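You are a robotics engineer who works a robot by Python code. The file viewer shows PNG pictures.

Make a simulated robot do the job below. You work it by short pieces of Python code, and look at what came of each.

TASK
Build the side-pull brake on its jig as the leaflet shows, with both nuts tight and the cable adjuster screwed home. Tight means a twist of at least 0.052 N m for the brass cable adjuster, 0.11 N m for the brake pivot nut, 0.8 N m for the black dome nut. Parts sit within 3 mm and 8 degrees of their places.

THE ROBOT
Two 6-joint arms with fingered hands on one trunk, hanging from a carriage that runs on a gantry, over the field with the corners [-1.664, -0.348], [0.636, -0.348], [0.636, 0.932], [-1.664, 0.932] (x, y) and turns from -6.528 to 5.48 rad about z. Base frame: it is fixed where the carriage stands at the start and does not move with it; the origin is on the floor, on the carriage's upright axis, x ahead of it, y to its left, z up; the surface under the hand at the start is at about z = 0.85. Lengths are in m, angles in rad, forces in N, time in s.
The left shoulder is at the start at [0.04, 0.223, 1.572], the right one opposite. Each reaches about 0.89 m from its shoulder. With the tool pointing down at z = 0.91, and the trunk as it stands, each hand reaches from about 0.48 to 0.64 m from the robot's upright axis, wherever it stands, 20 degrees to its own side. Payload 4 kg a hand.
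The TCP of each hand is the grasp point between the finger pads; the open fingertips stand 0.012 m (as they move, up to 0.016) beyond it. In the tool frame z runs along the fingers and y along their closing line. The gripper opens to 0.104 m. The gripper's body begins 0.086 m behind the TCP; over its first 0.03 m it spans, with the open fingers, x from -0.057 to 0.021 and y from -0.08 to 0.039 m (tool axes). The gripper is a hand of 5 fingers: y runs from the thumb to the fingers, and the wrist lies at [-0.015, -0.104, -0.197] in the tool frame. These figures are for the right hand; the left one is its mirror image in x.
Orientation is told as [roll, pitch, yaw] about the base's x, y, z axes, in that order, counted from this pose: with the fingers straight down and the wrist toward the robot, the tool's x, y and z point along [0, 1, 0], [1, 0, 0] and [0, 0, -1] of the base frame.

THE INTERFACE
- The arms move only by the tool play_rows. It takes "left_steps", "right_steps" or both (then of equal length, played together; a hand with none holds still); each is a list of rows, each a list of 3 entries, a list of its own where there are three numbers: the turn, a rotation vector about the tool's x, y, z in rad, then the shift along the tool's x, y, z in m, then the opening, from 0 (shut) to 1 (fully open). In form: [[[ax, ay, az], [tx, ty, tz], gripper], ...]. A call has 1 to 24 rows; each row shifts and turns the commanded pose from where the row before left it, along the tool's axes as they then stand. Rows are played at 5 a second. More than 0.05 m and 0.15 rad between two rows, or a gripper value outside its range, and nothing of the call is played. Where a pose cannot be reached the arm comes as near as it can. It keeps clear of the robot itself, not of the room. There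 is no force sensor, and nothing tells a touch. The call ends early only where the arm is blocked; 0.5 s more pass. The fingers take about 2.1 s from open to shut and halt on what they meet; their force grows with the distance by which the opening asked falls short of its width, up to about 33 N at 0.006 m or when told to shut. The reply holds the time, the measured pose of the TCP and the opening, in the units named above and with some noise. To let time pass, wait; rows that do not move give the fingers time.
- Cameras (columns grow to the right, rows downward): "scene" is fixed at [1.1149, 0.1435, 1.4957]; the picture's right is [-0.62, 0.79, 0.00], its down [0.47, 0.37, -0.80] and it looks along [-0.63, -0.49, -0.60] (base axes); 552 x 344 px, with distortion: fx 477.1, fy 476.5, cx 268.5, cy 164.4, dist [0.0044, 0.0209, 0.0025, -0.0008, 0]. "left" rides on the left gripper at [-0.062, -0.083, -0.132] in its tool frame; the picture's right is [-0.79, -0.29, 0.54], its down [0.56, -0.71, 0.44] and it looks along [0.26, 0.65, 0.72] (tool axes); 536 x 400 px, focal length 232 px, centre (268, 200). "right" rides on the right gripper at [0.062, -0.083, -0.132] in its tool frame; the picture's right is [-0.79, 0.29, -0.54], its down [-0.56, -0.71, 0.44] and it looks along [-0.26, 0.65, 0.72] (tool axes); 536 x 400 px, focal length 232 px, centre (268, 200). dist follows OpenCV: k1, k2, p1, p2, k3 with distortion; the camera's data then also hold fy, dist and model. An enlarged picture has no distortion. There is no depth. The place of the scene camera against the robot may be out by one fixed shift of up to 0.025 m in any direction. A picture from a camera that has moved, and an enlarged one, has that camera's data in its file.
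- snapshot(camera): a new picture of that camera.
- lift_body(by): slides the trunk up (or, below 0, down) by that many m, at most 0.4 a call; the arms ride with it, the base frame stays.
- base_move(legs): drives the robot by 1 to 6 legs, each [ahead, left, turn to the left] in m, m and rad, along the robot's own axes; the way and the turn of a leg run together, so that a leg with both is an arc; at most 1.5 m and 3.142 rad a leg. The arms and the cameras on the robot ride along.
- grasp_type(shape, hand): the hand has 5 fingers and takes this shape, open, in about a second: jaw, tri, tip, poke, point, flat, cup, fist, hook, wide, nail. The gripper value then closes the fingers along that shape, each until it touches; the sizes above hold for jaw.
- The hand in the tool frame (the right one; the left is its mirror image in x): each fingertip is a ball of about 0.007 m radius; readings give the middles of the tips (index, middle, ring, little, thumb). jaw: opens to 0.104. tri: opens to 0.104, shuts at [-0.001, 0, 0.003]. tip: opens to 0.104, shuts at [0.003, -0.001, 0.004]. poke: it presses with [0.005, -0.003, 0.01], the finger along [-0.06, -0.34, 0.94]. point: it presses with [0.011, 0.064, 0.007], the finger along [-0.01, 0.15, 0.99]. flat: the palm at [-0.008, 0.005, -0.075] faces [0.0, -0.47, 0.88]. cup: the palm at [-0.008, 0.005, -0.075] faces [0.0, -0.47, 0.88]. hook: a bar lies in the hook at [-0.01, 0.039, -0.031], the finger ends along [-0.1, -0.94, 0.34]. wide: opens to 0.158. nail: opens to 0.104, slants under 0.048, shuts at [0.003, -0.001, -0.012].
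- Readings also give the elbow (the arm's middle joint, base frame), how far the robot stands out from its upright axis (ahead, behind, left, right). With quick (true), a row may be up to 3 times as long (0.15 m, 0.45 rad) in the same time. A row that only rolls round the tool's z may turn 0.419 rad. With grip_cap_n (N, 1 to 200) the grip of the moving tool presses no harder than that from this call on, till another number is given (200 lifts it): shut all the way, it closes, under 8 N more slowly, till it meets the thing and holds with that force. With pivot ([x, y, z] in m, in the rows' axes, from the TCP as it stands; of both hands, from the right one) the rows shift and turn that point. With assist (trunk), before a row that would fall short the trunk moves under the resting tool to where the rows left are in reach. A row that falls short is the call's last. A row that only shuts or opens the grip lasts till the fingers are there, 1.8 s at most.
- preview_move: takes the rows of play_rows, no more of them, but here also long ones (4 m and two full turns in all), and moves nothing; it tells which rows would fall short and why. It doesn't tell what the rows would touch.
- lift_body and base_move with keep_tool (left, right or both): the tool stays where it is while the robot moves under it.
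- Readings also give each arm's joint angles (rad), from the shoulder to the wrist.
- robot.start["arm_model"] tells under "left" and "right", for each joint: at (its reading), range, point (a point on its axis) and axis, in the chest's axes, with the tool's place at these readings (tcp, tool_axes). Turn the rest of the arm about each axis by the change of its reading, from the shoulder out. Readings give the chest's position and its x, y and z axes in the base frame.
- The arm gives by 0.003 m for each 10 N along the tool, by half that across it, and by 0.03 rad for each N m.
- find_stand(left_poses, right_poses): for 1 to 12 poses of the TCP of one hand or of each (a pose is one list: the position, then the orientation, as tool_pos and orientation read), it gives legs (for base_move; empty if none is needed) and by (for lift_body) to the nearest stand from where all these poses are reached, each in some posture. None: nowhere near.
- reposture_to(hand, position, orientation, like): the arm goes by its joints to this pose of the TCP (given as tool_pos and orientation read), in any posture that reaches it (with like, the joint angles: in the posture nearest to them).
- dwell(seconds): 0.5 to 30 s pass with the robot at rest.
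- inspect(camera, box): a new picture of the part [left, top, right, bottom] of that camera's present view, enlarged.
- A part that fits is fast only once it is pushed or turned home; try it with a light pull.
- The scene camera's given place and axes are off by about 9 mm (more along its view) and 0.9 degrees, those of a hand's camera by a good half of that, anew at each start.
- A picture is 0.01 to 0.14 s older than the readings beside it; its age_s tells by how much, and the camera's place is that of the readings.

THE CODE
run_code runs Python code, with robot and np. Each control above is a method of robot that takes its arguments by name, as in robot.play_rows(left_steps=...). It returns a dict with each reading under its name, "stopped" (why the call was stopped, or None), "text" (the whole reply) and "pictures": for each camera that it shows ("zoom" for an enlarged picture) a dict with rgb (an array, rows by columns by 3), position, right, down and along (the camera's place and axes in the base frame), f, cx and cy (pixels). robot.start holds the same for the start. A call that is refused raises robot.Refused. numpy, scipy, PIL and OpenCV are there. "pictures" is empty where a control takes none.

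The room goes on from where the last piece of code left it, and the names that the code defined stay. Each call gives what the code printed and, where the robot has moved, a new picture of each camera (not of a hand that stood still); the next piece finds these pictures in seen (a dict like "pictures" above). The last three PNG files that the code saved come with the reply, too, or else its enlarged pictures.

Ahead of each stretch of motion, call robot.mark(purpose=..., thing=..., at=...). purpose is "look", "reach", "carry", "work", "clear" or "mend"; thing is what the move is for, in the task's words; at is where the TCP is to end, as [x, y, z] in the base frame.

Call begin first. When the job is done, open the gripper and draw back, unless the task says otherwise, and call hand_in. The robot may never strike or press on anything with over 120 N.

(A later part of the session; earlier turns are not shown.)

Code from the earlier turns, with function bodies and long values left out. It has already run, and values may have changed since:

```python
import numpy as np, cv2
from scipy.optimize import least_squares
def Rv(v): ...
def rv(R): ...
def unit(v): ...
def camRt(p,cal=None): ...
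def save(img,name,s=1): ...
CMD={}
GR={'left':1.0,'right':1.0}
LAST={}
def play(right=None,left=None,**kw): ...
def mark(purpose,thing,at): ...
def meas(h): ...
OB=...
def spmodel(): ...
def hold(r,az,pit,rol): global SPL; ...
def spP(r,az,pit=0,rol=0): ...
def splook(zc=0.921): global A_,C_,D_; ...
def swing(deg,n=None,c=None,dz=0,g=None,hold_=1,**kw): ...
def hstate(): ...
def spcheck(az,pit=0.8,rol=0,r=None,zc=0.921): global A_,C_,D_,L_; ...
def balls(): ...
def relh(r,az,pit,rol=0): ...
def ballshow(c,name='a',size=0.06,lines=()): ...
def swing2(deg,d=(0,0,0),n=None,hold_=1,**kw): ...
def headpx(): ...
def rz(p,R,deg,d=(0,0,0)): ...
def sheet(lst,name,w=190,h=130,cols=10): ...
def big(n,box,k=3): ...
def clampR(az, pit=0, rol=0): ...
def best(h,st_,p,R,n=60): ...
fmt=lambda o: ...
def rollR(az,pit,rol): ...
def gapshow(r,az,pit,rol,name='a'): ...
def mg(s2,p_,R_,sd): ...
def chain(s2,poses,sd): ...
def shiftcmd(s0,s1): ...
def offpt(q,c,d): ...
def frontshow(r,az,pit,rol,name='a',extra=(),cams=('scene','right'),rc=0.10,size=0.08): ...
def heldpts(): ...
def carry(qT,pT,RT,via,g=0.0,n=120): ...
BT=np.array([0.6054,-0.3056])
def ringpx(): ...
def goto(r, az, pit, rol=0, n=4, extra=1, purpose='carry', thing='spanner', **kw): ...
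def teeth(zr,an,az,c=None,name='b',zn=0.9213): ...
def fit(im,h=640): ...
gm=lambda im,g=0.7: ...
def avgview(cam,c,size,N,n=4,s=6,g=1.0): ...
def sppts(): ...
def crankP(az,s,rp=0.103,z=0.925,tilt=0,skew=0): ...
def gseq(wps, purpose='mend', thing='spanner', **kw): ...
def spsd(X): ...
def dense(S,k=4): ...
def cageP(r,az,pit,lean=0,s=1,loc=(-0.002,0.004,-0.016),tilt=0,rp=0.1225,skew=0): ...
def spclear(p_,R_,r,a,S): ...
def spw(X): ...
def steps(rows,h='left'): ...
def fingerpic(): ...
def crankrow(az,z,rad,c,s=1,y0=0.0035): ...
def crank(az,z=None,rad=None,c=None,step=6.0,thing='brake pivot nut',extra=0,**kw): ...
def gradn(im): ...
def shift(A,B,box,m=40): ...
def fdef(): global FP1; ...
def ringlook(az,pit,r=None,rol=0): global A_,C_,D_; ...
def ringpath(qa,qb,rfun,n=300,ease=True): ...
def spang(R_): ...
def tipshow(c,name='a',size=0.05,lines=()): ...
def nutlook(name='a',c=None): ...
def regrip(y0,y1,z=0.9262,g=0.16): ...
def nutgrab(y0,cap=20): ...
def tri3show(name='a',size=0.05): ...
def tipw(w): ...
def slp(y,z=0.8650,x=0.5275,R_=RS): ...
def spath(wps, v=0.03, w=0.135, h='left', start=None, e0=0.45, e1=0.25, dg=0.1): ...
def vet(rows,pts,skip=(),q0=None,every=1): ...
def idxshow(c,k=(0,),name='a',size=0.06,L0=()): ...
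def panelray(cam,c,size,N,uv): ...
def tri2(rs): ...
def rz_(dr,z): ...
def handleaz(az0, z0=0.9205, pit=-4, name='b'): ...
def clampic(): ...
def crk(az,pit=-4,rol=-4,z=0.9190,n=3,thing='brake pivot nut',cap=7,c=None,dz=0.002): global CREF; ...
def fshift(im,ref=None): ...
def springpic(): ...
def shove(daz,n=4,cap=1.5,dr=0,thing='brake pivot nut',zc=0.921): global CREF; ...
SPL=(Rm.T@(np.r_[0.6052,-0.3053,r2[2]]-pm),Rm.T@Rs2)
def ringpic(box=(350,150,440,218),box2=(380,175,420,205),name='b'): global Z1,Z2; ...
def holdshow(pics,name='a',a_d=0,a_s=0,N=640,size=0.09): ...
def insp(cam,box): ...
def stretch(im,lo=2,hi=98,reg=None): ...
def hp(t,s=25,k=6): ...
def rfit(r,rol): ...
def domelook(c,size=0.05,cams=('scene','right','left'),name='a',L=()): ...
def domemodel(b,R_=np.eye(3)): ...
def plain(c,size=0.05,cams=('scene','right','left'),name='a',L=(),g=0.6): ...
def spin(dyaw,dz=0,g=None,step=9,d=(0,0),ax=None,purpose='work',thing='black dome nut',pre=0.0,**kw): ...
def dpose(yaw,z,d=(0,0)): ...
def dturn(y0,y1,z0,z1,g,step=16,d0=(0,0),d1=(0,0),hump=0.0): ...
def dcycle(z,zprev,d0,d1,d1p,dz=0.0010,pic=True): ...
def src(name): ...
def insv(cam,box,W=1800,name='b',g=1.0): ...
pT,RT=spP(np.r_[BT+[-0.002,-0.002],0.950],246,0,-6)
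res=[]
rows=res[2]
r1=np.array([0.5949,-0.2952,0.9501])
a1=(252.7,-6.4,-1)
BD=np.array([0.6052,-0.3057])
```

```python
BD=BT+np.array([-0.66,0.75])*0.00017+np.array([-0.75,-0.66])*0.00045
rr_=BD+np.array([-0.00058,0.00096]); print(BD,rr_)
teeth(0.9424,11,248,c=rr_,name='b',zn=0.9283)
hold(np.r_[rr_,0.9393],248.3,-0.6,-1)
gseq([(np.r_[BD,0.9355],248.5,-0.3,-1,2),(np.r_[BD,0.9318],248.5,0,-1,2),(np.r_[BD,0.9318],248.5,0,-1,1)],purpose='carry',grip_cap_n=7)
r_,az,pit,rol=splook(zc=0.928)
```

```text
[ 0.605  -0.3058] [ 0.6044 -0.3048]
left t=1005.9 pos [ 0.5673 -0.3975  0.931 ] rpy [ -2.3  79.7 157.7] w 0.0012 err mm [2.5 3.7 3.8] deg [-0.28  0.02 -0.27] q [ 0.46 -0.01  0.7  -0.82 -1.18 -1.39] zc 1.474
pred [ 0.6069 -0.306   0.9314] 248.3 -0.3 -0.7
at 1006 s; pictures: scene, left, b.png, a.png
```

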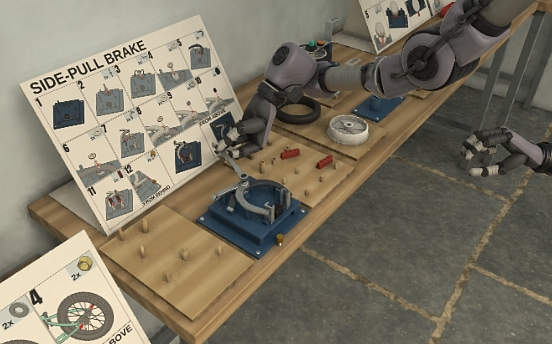

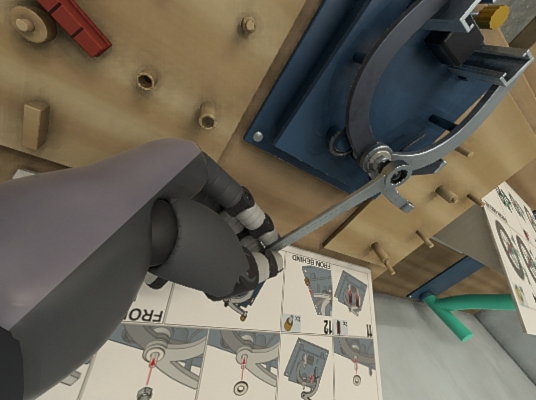

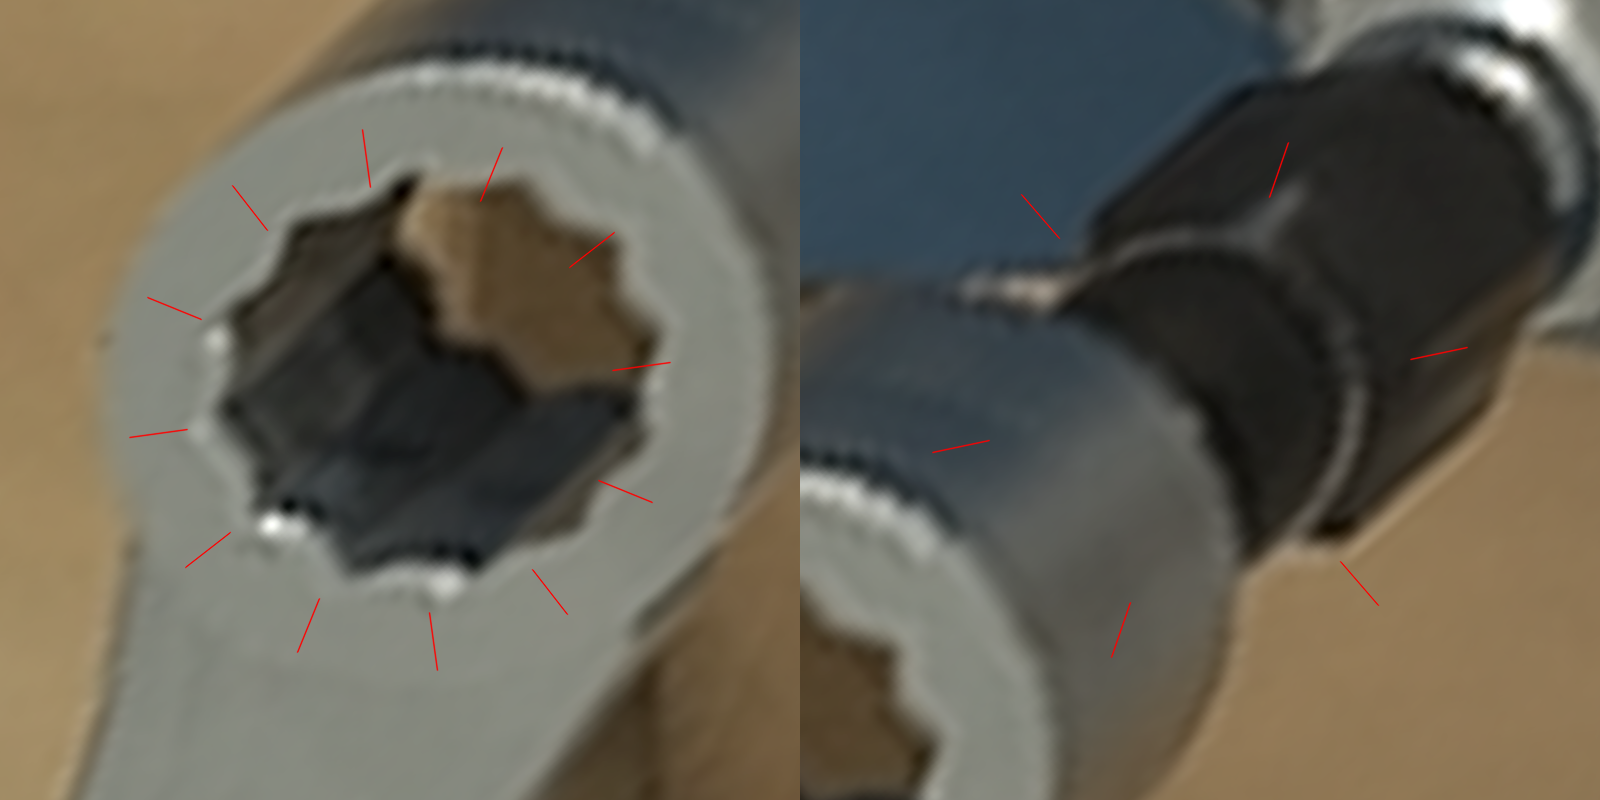

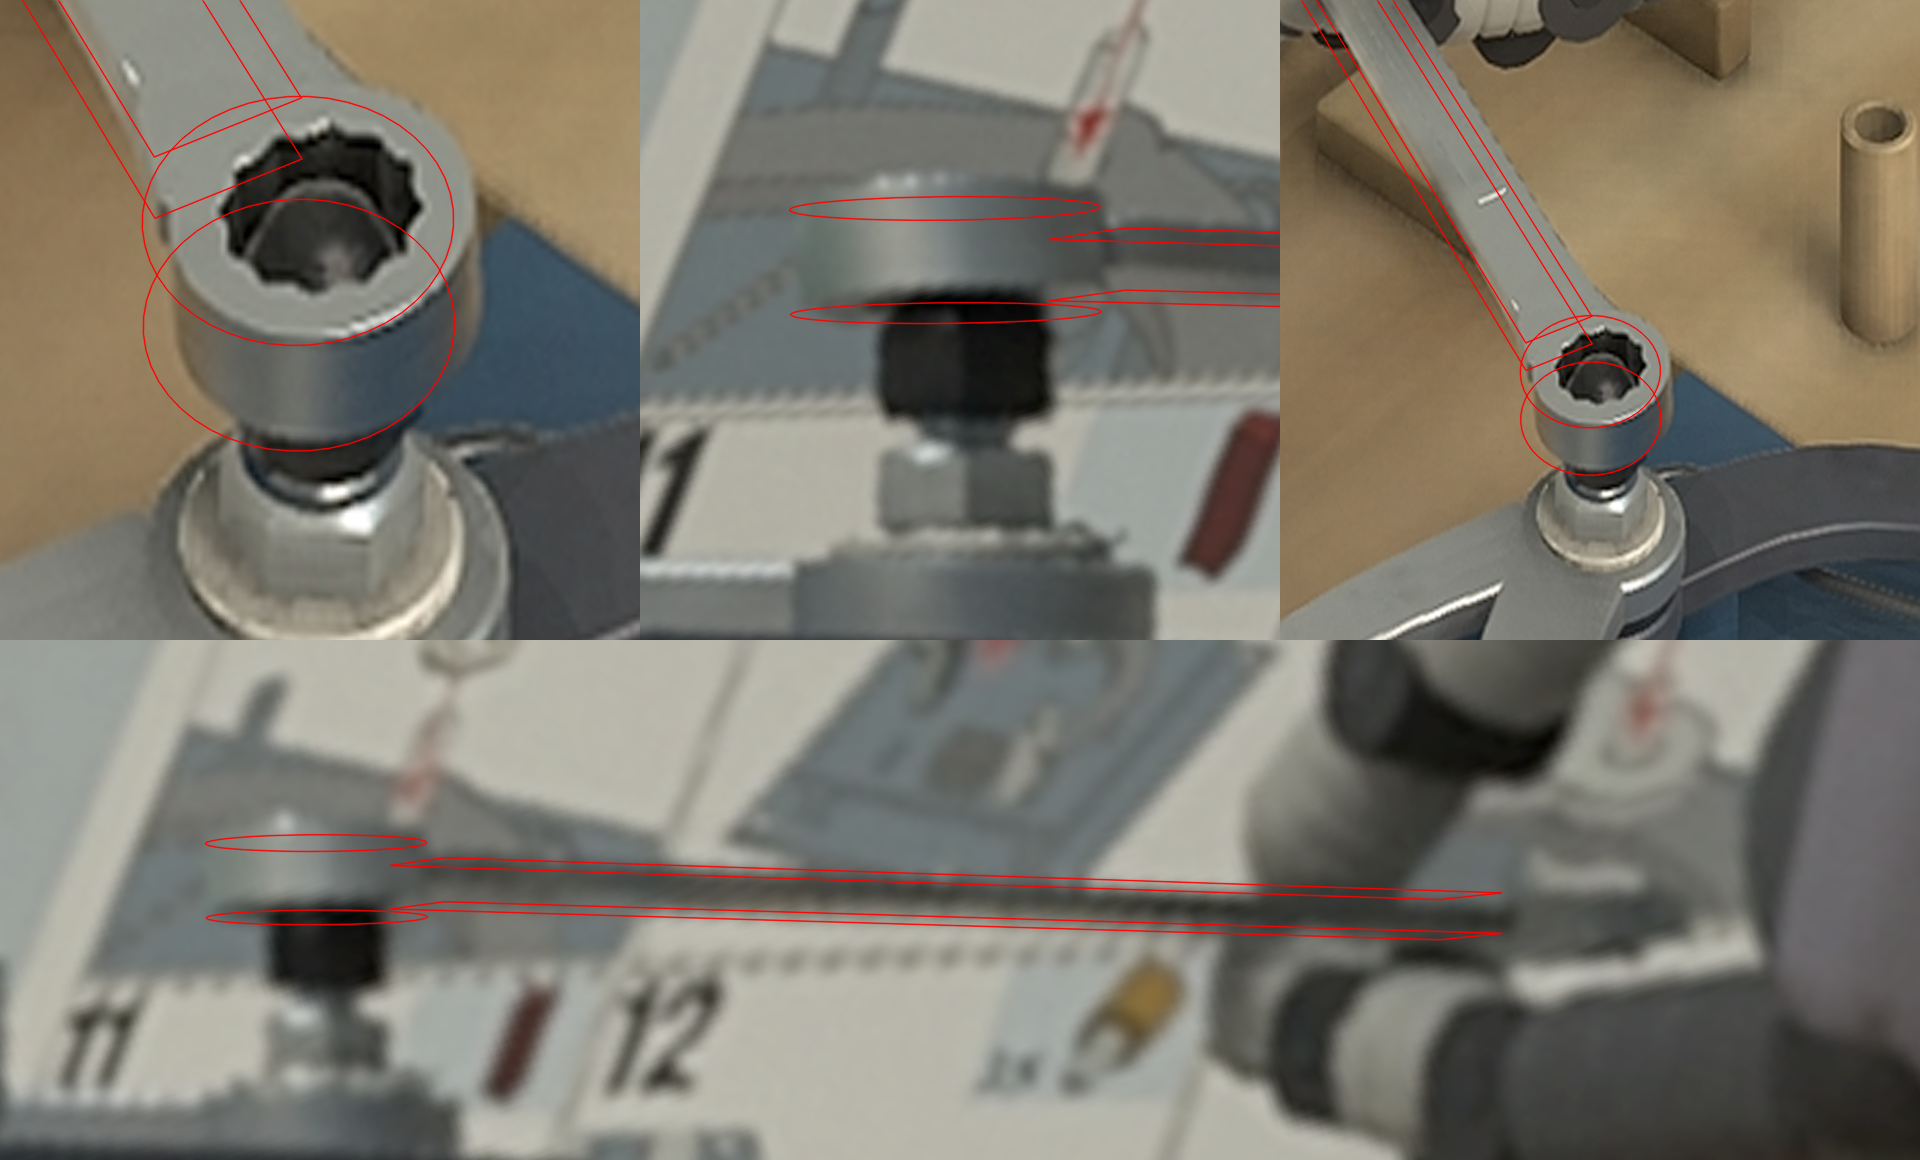

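```python
def smove(wps,purpose='work',thing='black dome nut',g=None,**kw):
    # wps: (d_mm[3] world, daz, dpit, drol, nrows), each relative to the one before; turns are about the ring
    p,R=CMD['left']; r=p+R@SPL[0]; Rs=R@SPL[1]
    cur=np.r_[r,np.degrees(np.arctan2(Rs[1,0],Rs[0,0]))%360,np.degrees(-np.arcsin(Rs[2,0])),np.degrees(np.arctan2(Rs[2,1],Rs[2,2]))]; rows=[]
    for d,a,b,c,n in wps:
        nx=cur+np.r_[np.array(d)*0.001,a,b,c]
        for t in np.arange(1,n+1)/n:
            v=cur+(nx-cur)*t; rows.append((*spP(v[:3],*v[3:]),GR['left'] if g is None else g))
        cur=nx
    mark(purpose,thing,rows[-1][0]); play(left=rows,**kw)
hold(np.r_[BD+[0.0005,0.0007],0.9324],248.3,0.3,-1)
smove([((-0.5,-0.7,-0.3),1.2,-0.3,0.3,1),((0,0,-6.4),0,0,0,4),((0,0,0),0,0,0,1)],purpose='carry',thing='spanner',grip_cap_n=7)
r_,az,pit,rol=splook(zc=0.926)
```

```text
left t=1007.1 pos [ 0.5682 -0.3994  0.9234] rpy [ -0.9  80.1 160.3] w 0.0004 err mm [1.9 3.3 2.3] deg [-0.27 -0.11 -0.24] q [ 0.5  -0.01  0.6  -0.84 -1.16 -1.32] zc 1.474
pred [ 0.6043 -0.3061  0.9244] 249.5 0.1 -0.6
at 1007 s; pictures: scene, left, a.png
```

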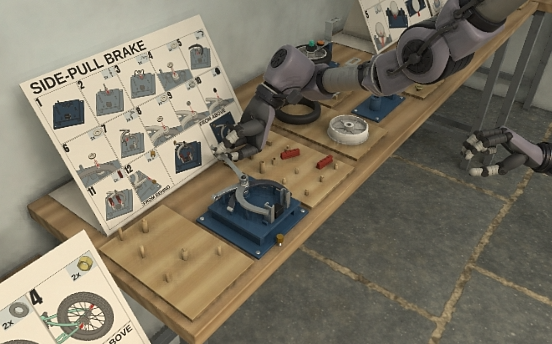

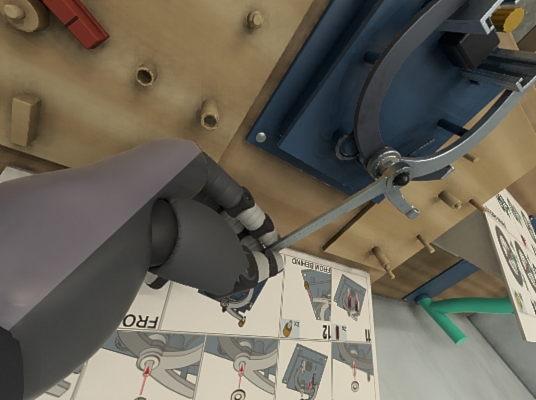

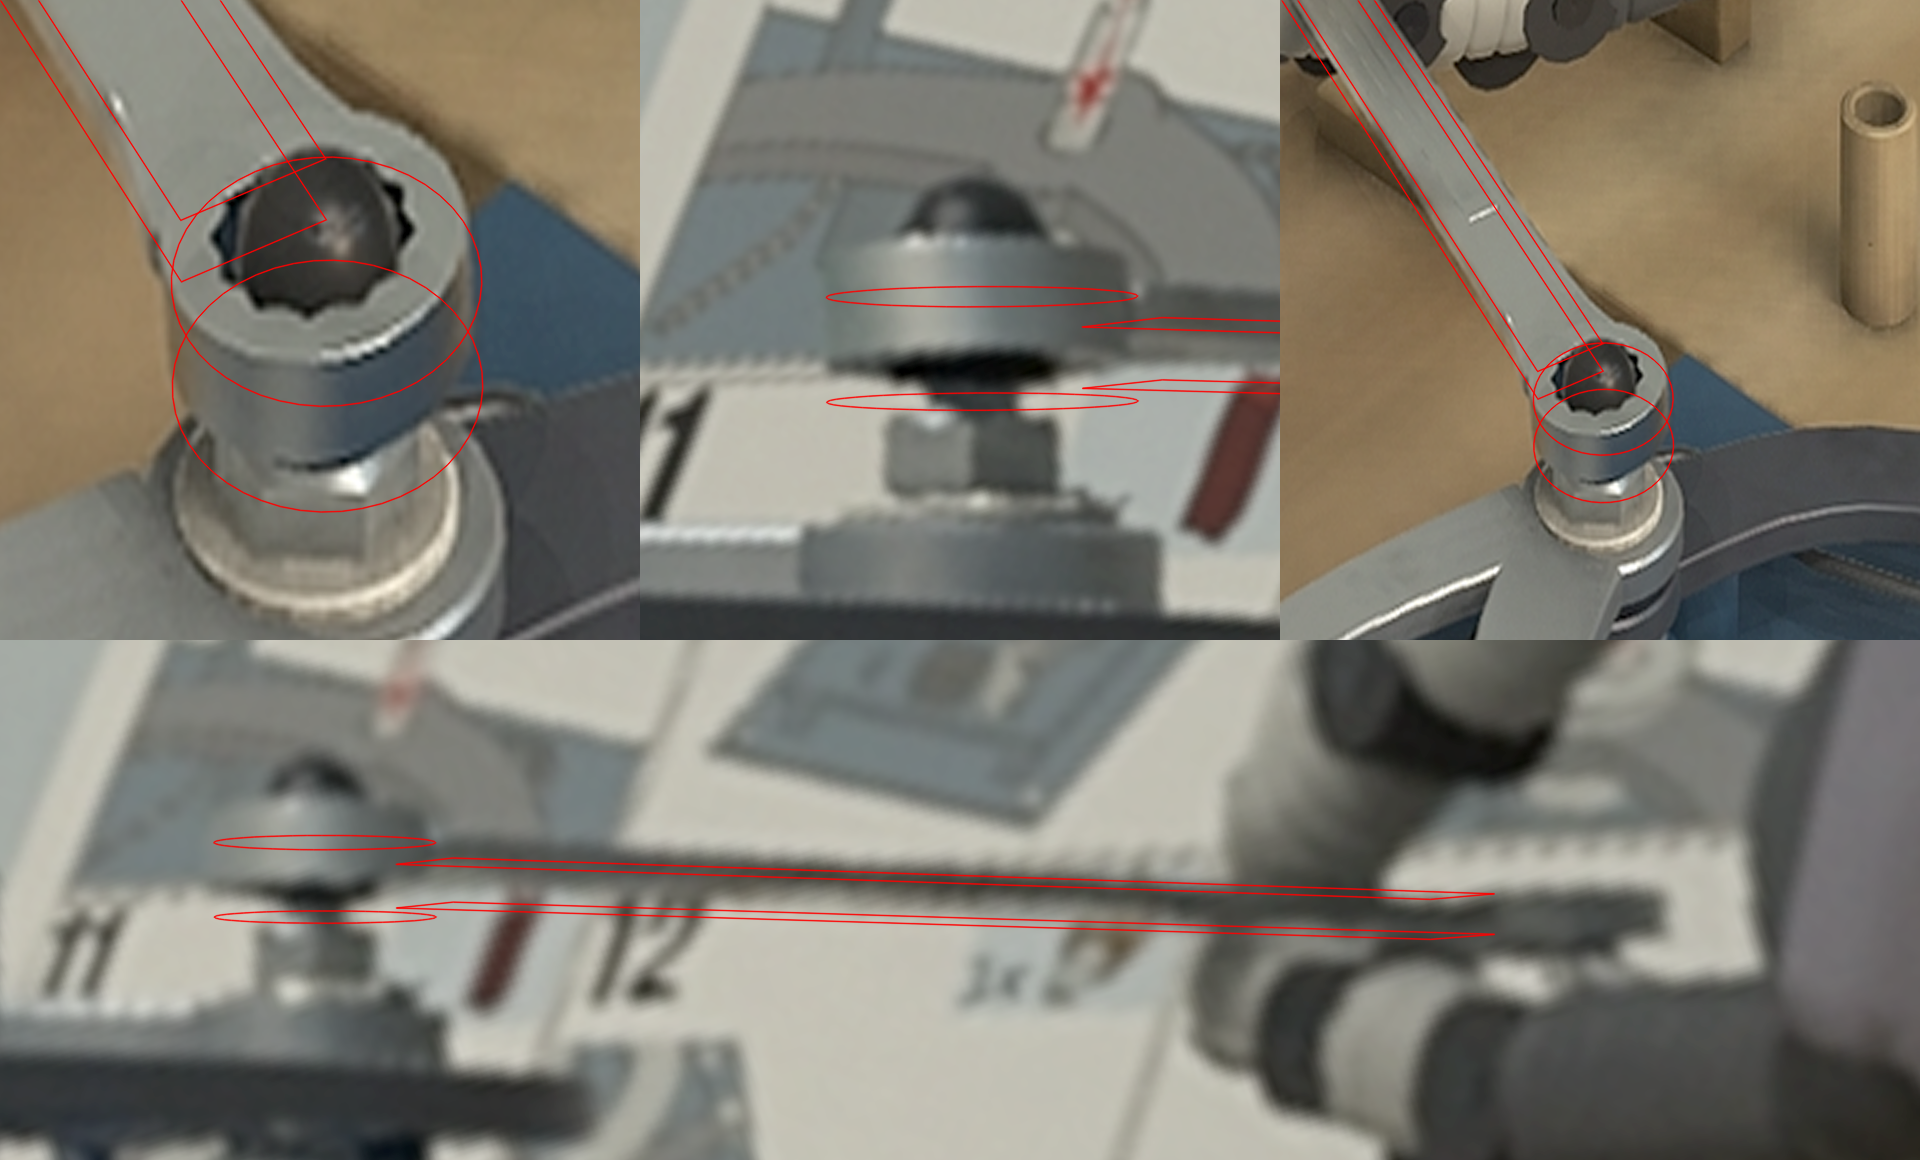

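```python
src('snap'); src('ray'); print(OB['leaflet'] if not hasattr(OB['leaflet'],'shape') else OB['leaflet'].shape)
def lshot(n=3):
    P=[robot.snapshot(camera='left')['pictures']['left'] for _ in range(n)]; q=dict(P[-1]); q['cam']='left'; q['g']=np.mean([cv2.cvtColor(p['rgb'],cv2.COLOR_RGB2GRAY) for p in P],0).astype(np.float32); return q
HM=np.full((400,536),255,np.uint8); cv2.fillPoly(HM,[np.array([(0,155),(205,128),(285,225),(385,150),(425,160),(425,205),(295,265),(285,290),(240,312),(155,298),(100,400),(0,400)])],0)
def scene3(o,D):
    out=np.full((len(D),3),np.nan)
    for i,d in enumerate(D):
        c=[]
        if d[2]<-0.05:
            for z,(x0,x1,y0,y1) in ((0.8827,(0.55,0.671,-0.3395,-0.212)),(0.8577,(0.30,0.5245,-0.44,-0.202)),(0.8555,(0.5355,0.686,-0.355,-0.197)),(0.8577,(0.697,0.93,-0.44,-0.202)),(0.85,(0,1.0,-0.47,-0.182))):
                t=(z-o[2])/d[2]; X=o+t*d
                if x0<X[0]<x1 and y0<X[1]<y1: c.append(t)
        nrm=unit(np.array([0,0.27,0.145])); t=(np.array([0,-0.455,0.85])-o)@nrm/(d@nrm+1e-9); X=o+t*d
        if t>0 and 0.86<X[2]<1.12 and 0.42<X[0]<0.9: c.append(t)
        if c: out[i]=o+min(c)*d
    return out
def vo(a,Ma,oa,b,Mb0,ob0):
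    K=np.array([[a['f'],0,a['cx']],[0,a['f'],a['cy']],[0,0,1.]]); A=a['g'].astype(np.uint8); B=np.clip(b['g']*a['g'].mean()/b['g'].mean(),0,255).astype(np.uint8)
    u=cv2.goodFeaturesToTrack(A,900,0.004,5,mask=HM)[:,0]; X=scene3(oa,np.c_[(u-K[:2,2])/a['f'],np.ones(len(u))]@Ma.T); k=~np.isnan(X[:,0]); u,X=u[k],X[k]
    Y=(X-ob0)@Mb0; v0=(Y[:,:2]/Y[:,2:]*a['f']+K[:2,2]).astype(np.float32)
    v,s_,_=cv2.calcOpticalFlowPyrLK(A,B,u.astype(np.float32),v0.copy(),winSize=(11,11),maxLevel=2,flags=cv2.OPTFLOW_USE_INITIAL_FLOW); k=s_[:,0]>0
    k&=HM[np.clip(v[:,1],0,399).astype(int),np.clip(v[:,0],0,535).astype(int)]>0; X,v=X[k],v[k]
    def f(x): Y=(X-ob0-x[3:])@(Rv(x[:3])@Mb0); return (Y[:,:2]/Y[:,2:]*a['f']+K[:2,2]-v).ravel()
    s=least_squares(f,np.zeros(6),x_scale=0.001,loss='cauchy',f_scale=0.25); e=np.linalg.norm(s.fun.reshape(-1,2),axis=1)
    return Rv(s.x[:3])@Mb0,ob0+s.x[3:],len(X),np.median(e)
def vo_init():
    global VO
    q=lshot(); M,o=camRt(q); pm,Rm=meas('left'); p,R=CMD['left']
    VO=dict(q=q,M=M,o=o,tc=(Rm.T@(o-pm),Rm.T@M),off=(pm-p,Rm@R.T),cmd=(p,R))
def vo_step():
    q=lshot(); p,R=CMD['left']; p0,R0_=VO['cmd']; dR=R@R0_.T; tc=VO['tc']
    Ra=VO['M']@tc[1].T; pa=VO['o']-Ra@tc[0]; Rb=dR@Ra; pb=pa+p-p0
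    M,o,n,e=vo(VO['q'],VO['M'],VO['o'],q,Rb@tc[1],pb+Rb@tc[0]); Rh=M@tc[1].T; ph=o-Rh@tc[0]
    VO.update(q=q,M=M,o=o,cmd=(p,R)); lag=R.T@(ph-p-VO['off'][0])*1000; pm,Rm=meas('left')
    print('VO n',n,'res',round(e,2),'lag tool xyz mm',lag.round(2),'rot deg',np.degrees(R.T@rv(Rh@(VO['off'][1]@R).T)).round(2),'| reading lag',(R.T@(pm-p-VO['off'][0])*1000).round(1)); return ph,Rh
vo_init(); vo_step(); CREF=clampic()
```

```text
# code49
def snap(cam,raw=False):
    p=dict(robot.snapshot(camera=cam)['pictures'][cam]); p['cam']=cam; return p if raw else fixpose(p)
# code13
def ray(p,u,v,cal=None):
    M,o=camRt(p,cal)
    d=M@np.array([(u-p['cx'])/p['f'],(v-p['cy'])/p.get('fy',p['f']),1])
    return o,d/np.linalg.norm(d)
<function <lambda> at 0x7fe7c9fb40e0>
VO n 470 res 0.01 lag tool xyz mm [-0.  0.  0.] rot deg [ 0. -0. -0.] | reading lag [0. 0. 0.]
at 1007 s; pictures: 4624_zoom.png
```

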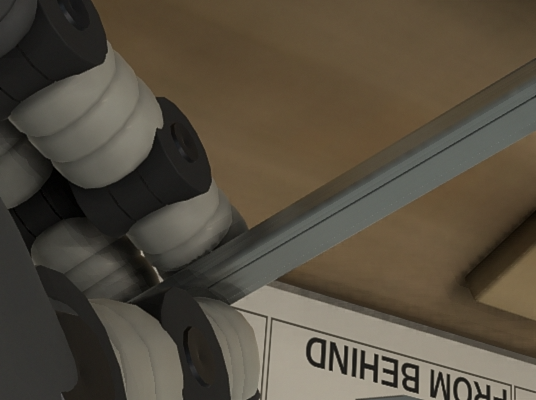

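```python
def tq(wps,cap=15,**kw):
    smove(wps,grip_cap_n=cap,**kw); vo_step()
    r_,az_,pit_,rol_=splook(zc=0.924); im=clampic()
    mix=np.dstack([CREF.mean(2),im.mean(2),im.mean(2)]).astype(np.uint8); save(np.hstack([im,mix]),'b')
    print('cmd az',spang(CMD['left'][1]),[LAST['left_fingertips'][i] for i in (0,1,4)]); return im
im0=tq([((0,0,0),-1,0,0,1),((0,0,0),-6,0,0,2),((0,0,0),0,0,0,1)])
```

```text
left t=1008.1 pos [ 0.5572 -0.3933  0.9241] rpy [ -3.5  79.9 150.8] w 0.0004 err mm [2.  4.3 3.1] deg [ 0.2  -0.13 -0.16] q [ 0.39 -0.02  0.78 -0.85 -1.14 -1.45] zc 1.474
VO n 431 res 0.55 lag tool xyz mm [-1.01 -0.68 -0.99] rot deg [-0.26  0.04  0.46] | reading lag [-1.  -0.6 -0.4]
pred [ 0.6042 -0.3051  0.9259] 242.6 0.5 -0.8
cmd az [242.8   0.3  -0.8] [[-0.0049, 0.0045, 0.0039], [0.0099, 0.0059, 0.0048], [0.0002, -0.0071, 0.002]]
at 1008 s; pictures: scene, left, a.png, b.png
```

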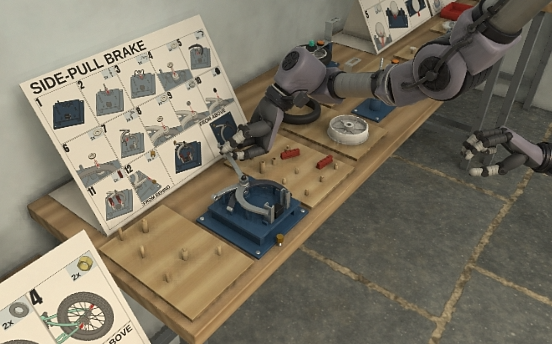

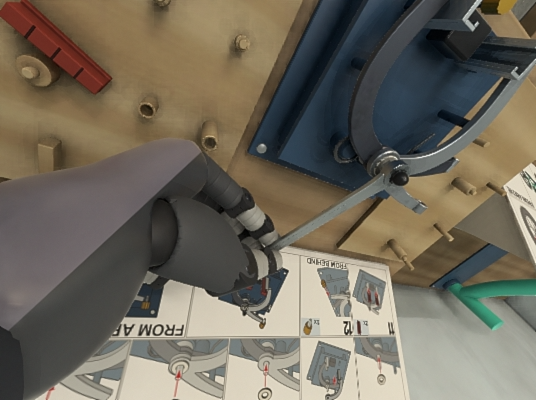

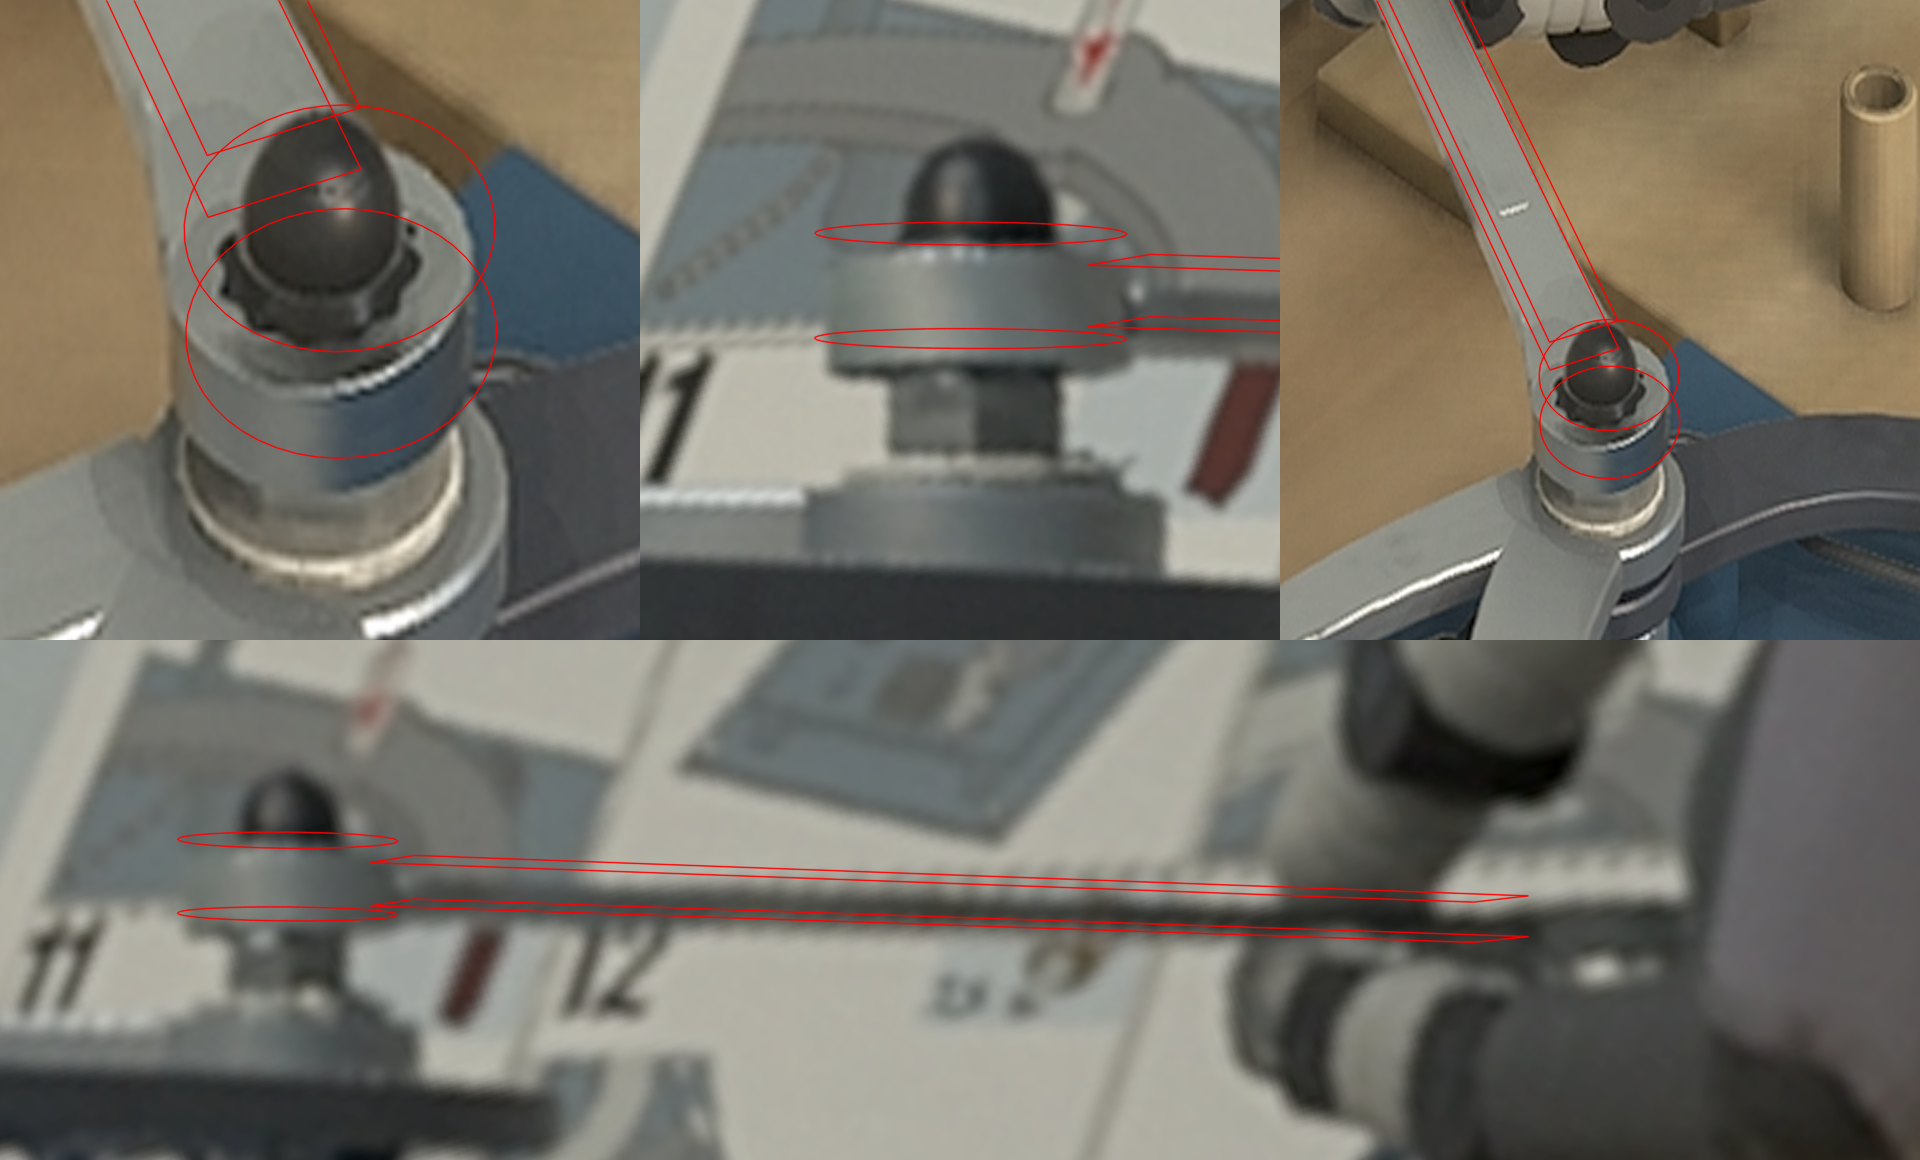

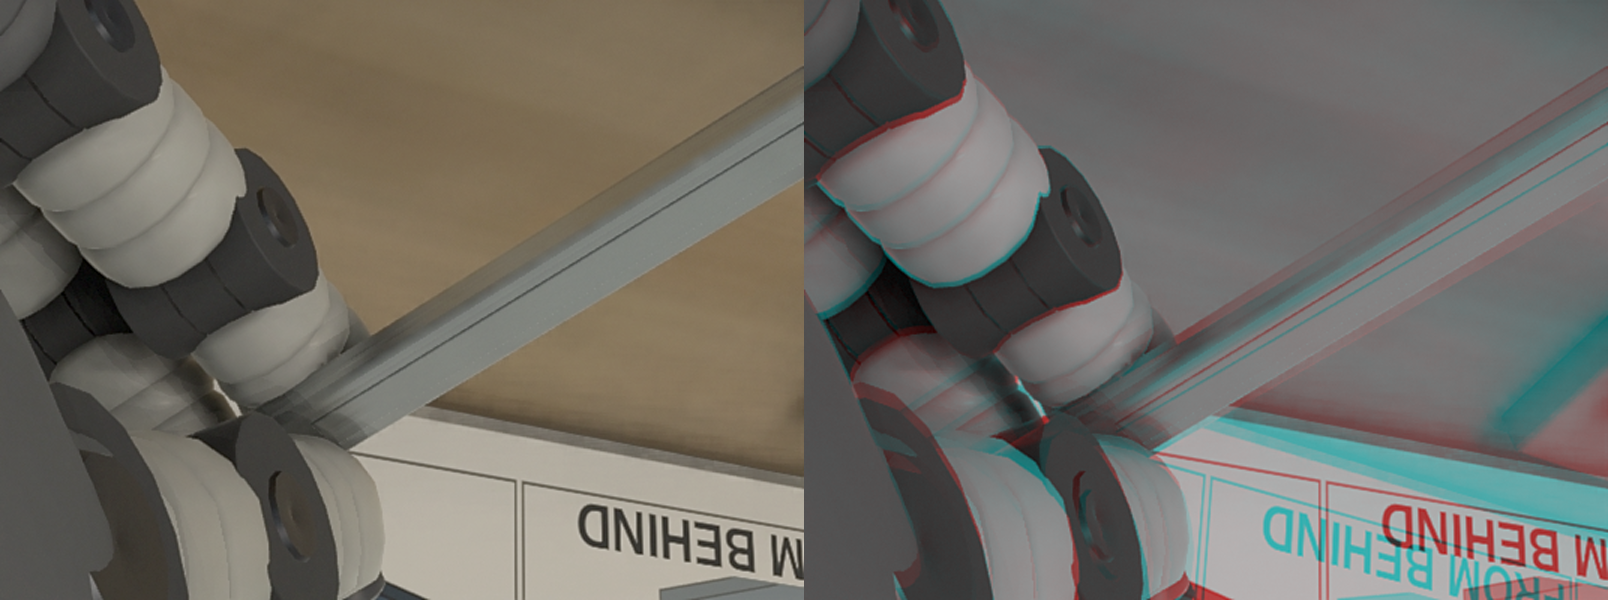

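```python
CREF=im0
im1=tq([((0,0,0),-8,0,0,3),((0,0,0),0,0,0,1)])
```

```text
left t=1009.2 pos [ 0.5461 -0.3853  0.9235] rpy [ -1.9  80.1 144.4] w 0.0004 err mm [2.8 5.  2.4] deg [-0.12 -0.12 -0.08] q [ 0.28 -0.04  0.94 -0.85 -1.08 -1.59] zc 1.474
VO n 468 res 0.71 lag tool xyz mm [-2.46 -1.32 -0.54] rot deg [-0.29  0.31  0.22] | reading lag [-1.9 -0.  -0.2]
pred [ 0.6049 -0.3044  0.9247] 234.7 0.2 -0.6
cmd az [234.8   0.3  -0.8] [[-0.0049, 0.0045, 0.0039], [0.0099, 0.0059, 0.0048], [0.0002, -0.0071, 0.002]]
at 1009 s; pictures: scene, left, a.png, b.png
```

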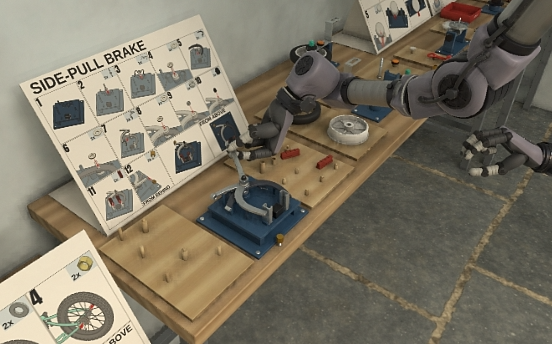

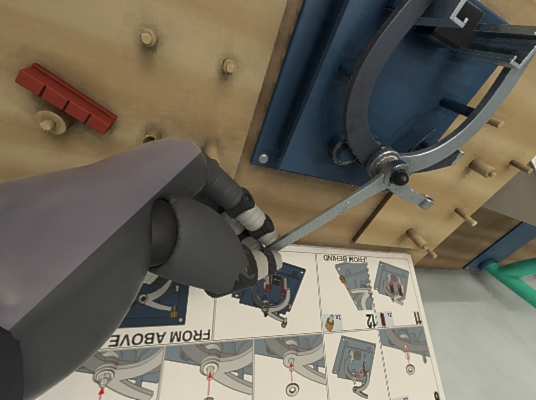

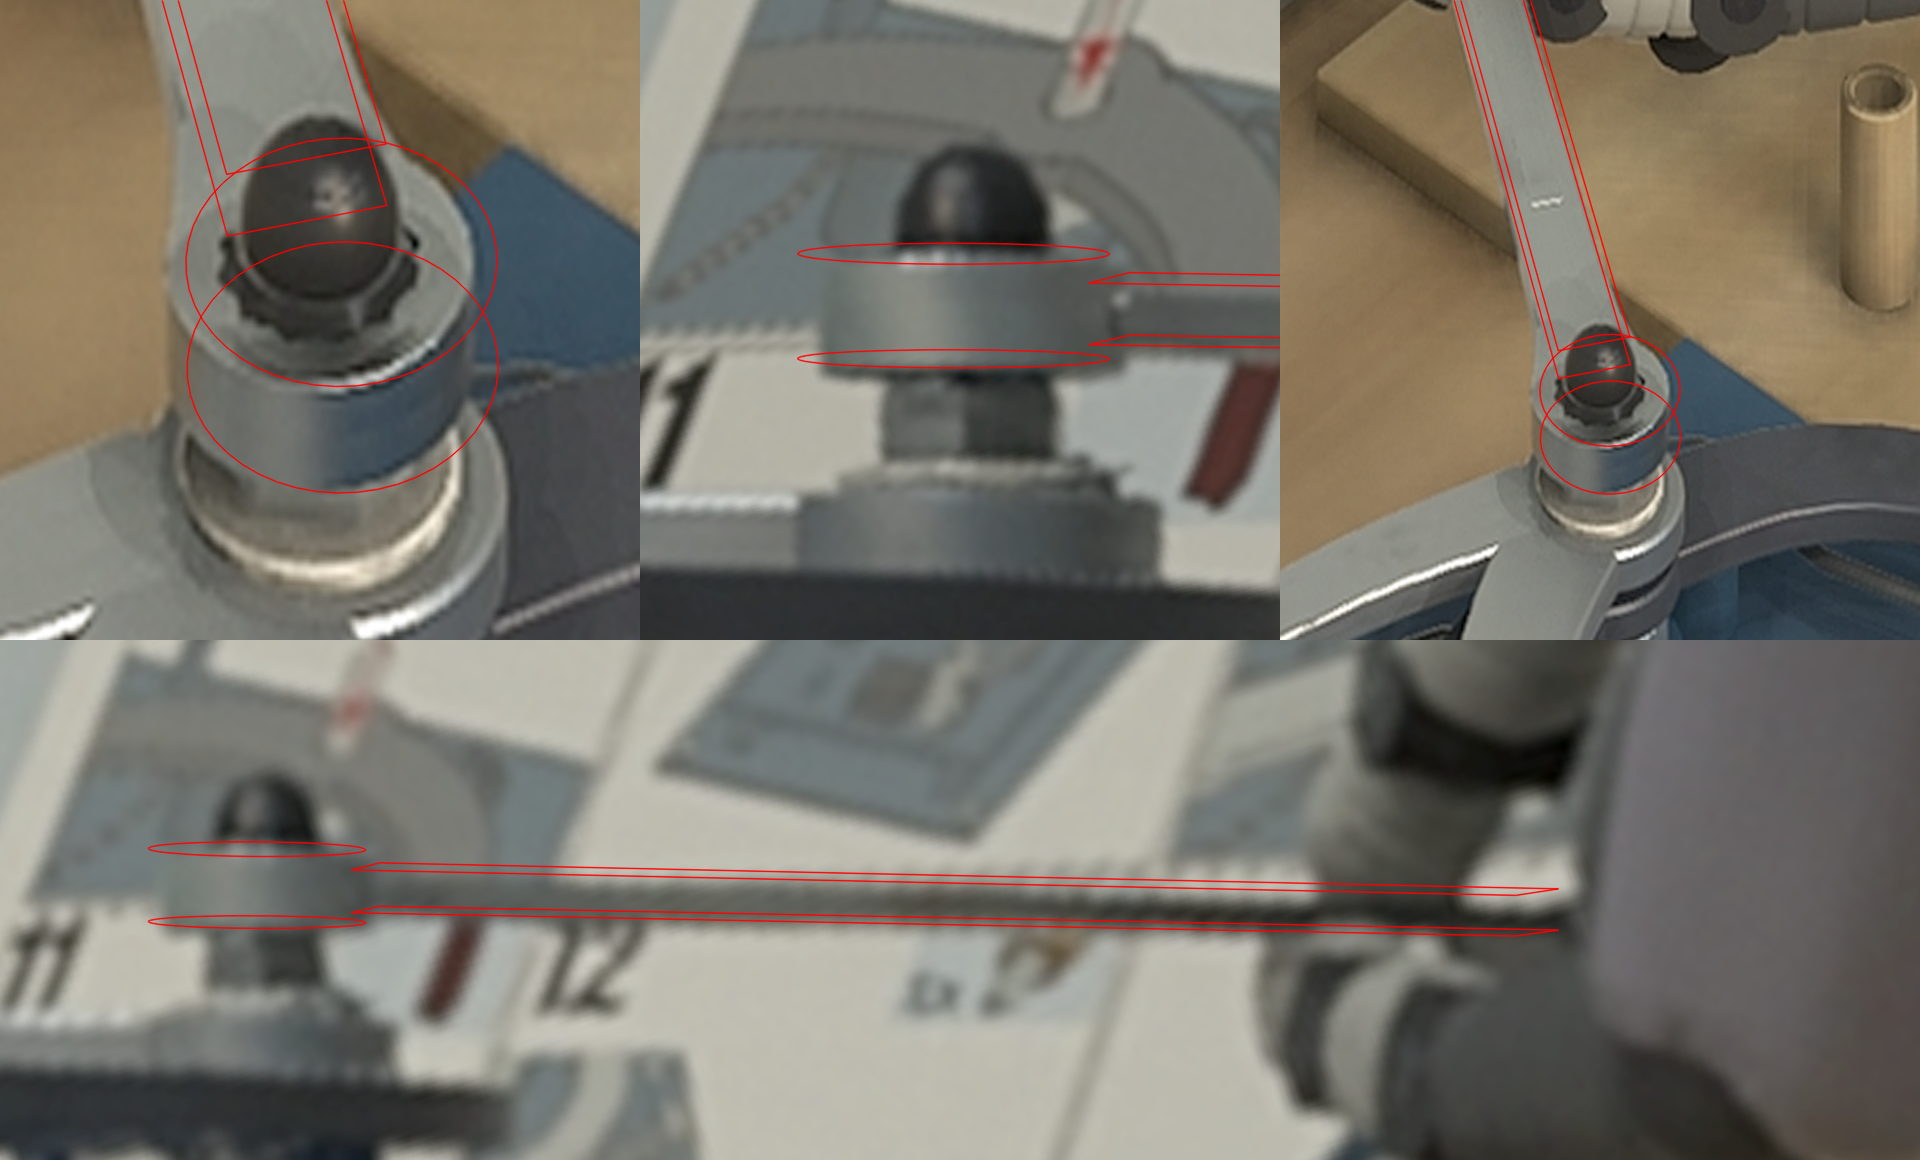

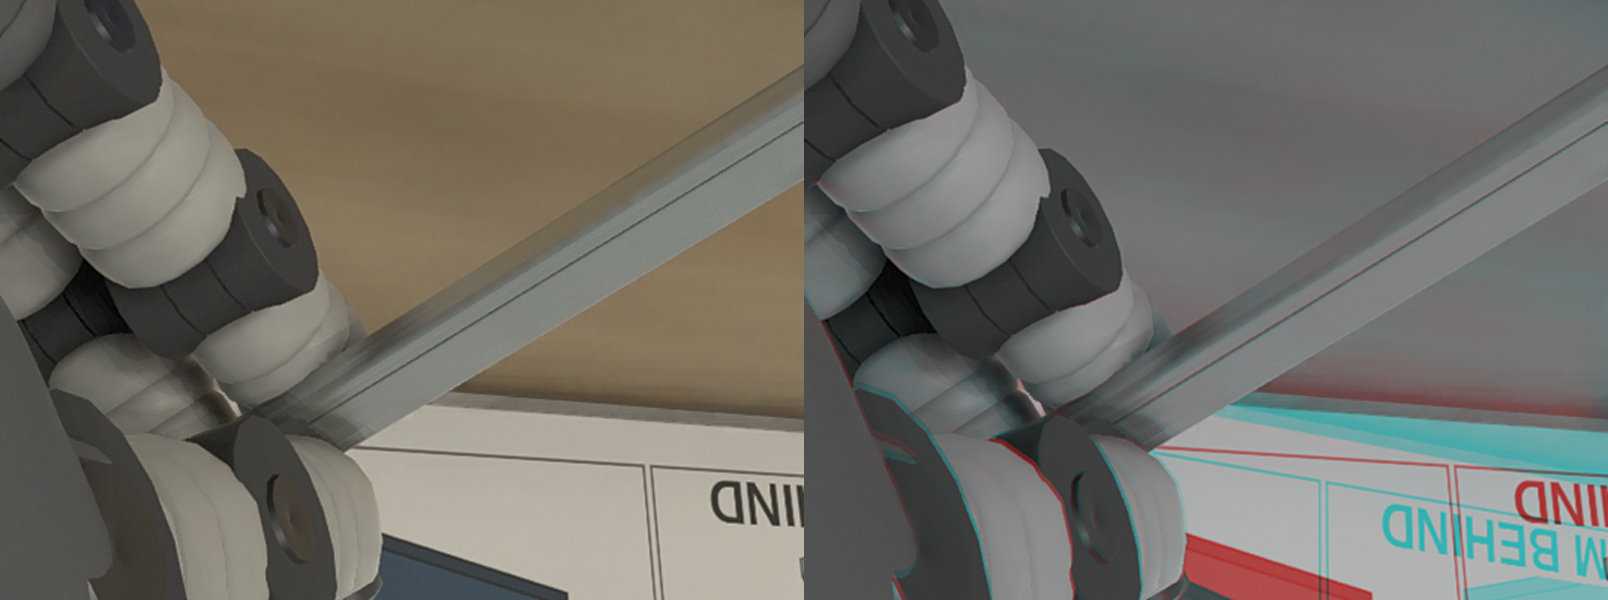

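```python
im1=tq([((0,0,0),-12,0,-1,4),((0,0,0),0,0,0,1)])
```

```text
left t=1010.4 pos [ 0.5322 -0.3734  0.9231] rpy [ -2.2  79.3 132. ] w 0.0004 err mm [4.4 2.9 2. ] deg [-0.22 -0.24 -0.21] q [ 0.14 -0.05  1.15 -0.8  -0.99 -1.82] zc 1.4741
VO n 464 res 0.58 lag tool xyz mm [-3.31 -2.36  0.28] rot deg [-0.58  0.38  0.33] | reading lag [-1.5 -0.1  2.1]
pred [ 0.6067 -0.3067  0.9245] 222.6 0.3 -1.5
cmd az [222.8   0.3  -1.8] [[-0.0049, 0.0045, 0.0039], [0.0099, 0.0059, 0.0048], [-0.0001, -0.0077, 0.0026]]
at 1010 s; pictures: scene, left, a.png, b.png
```

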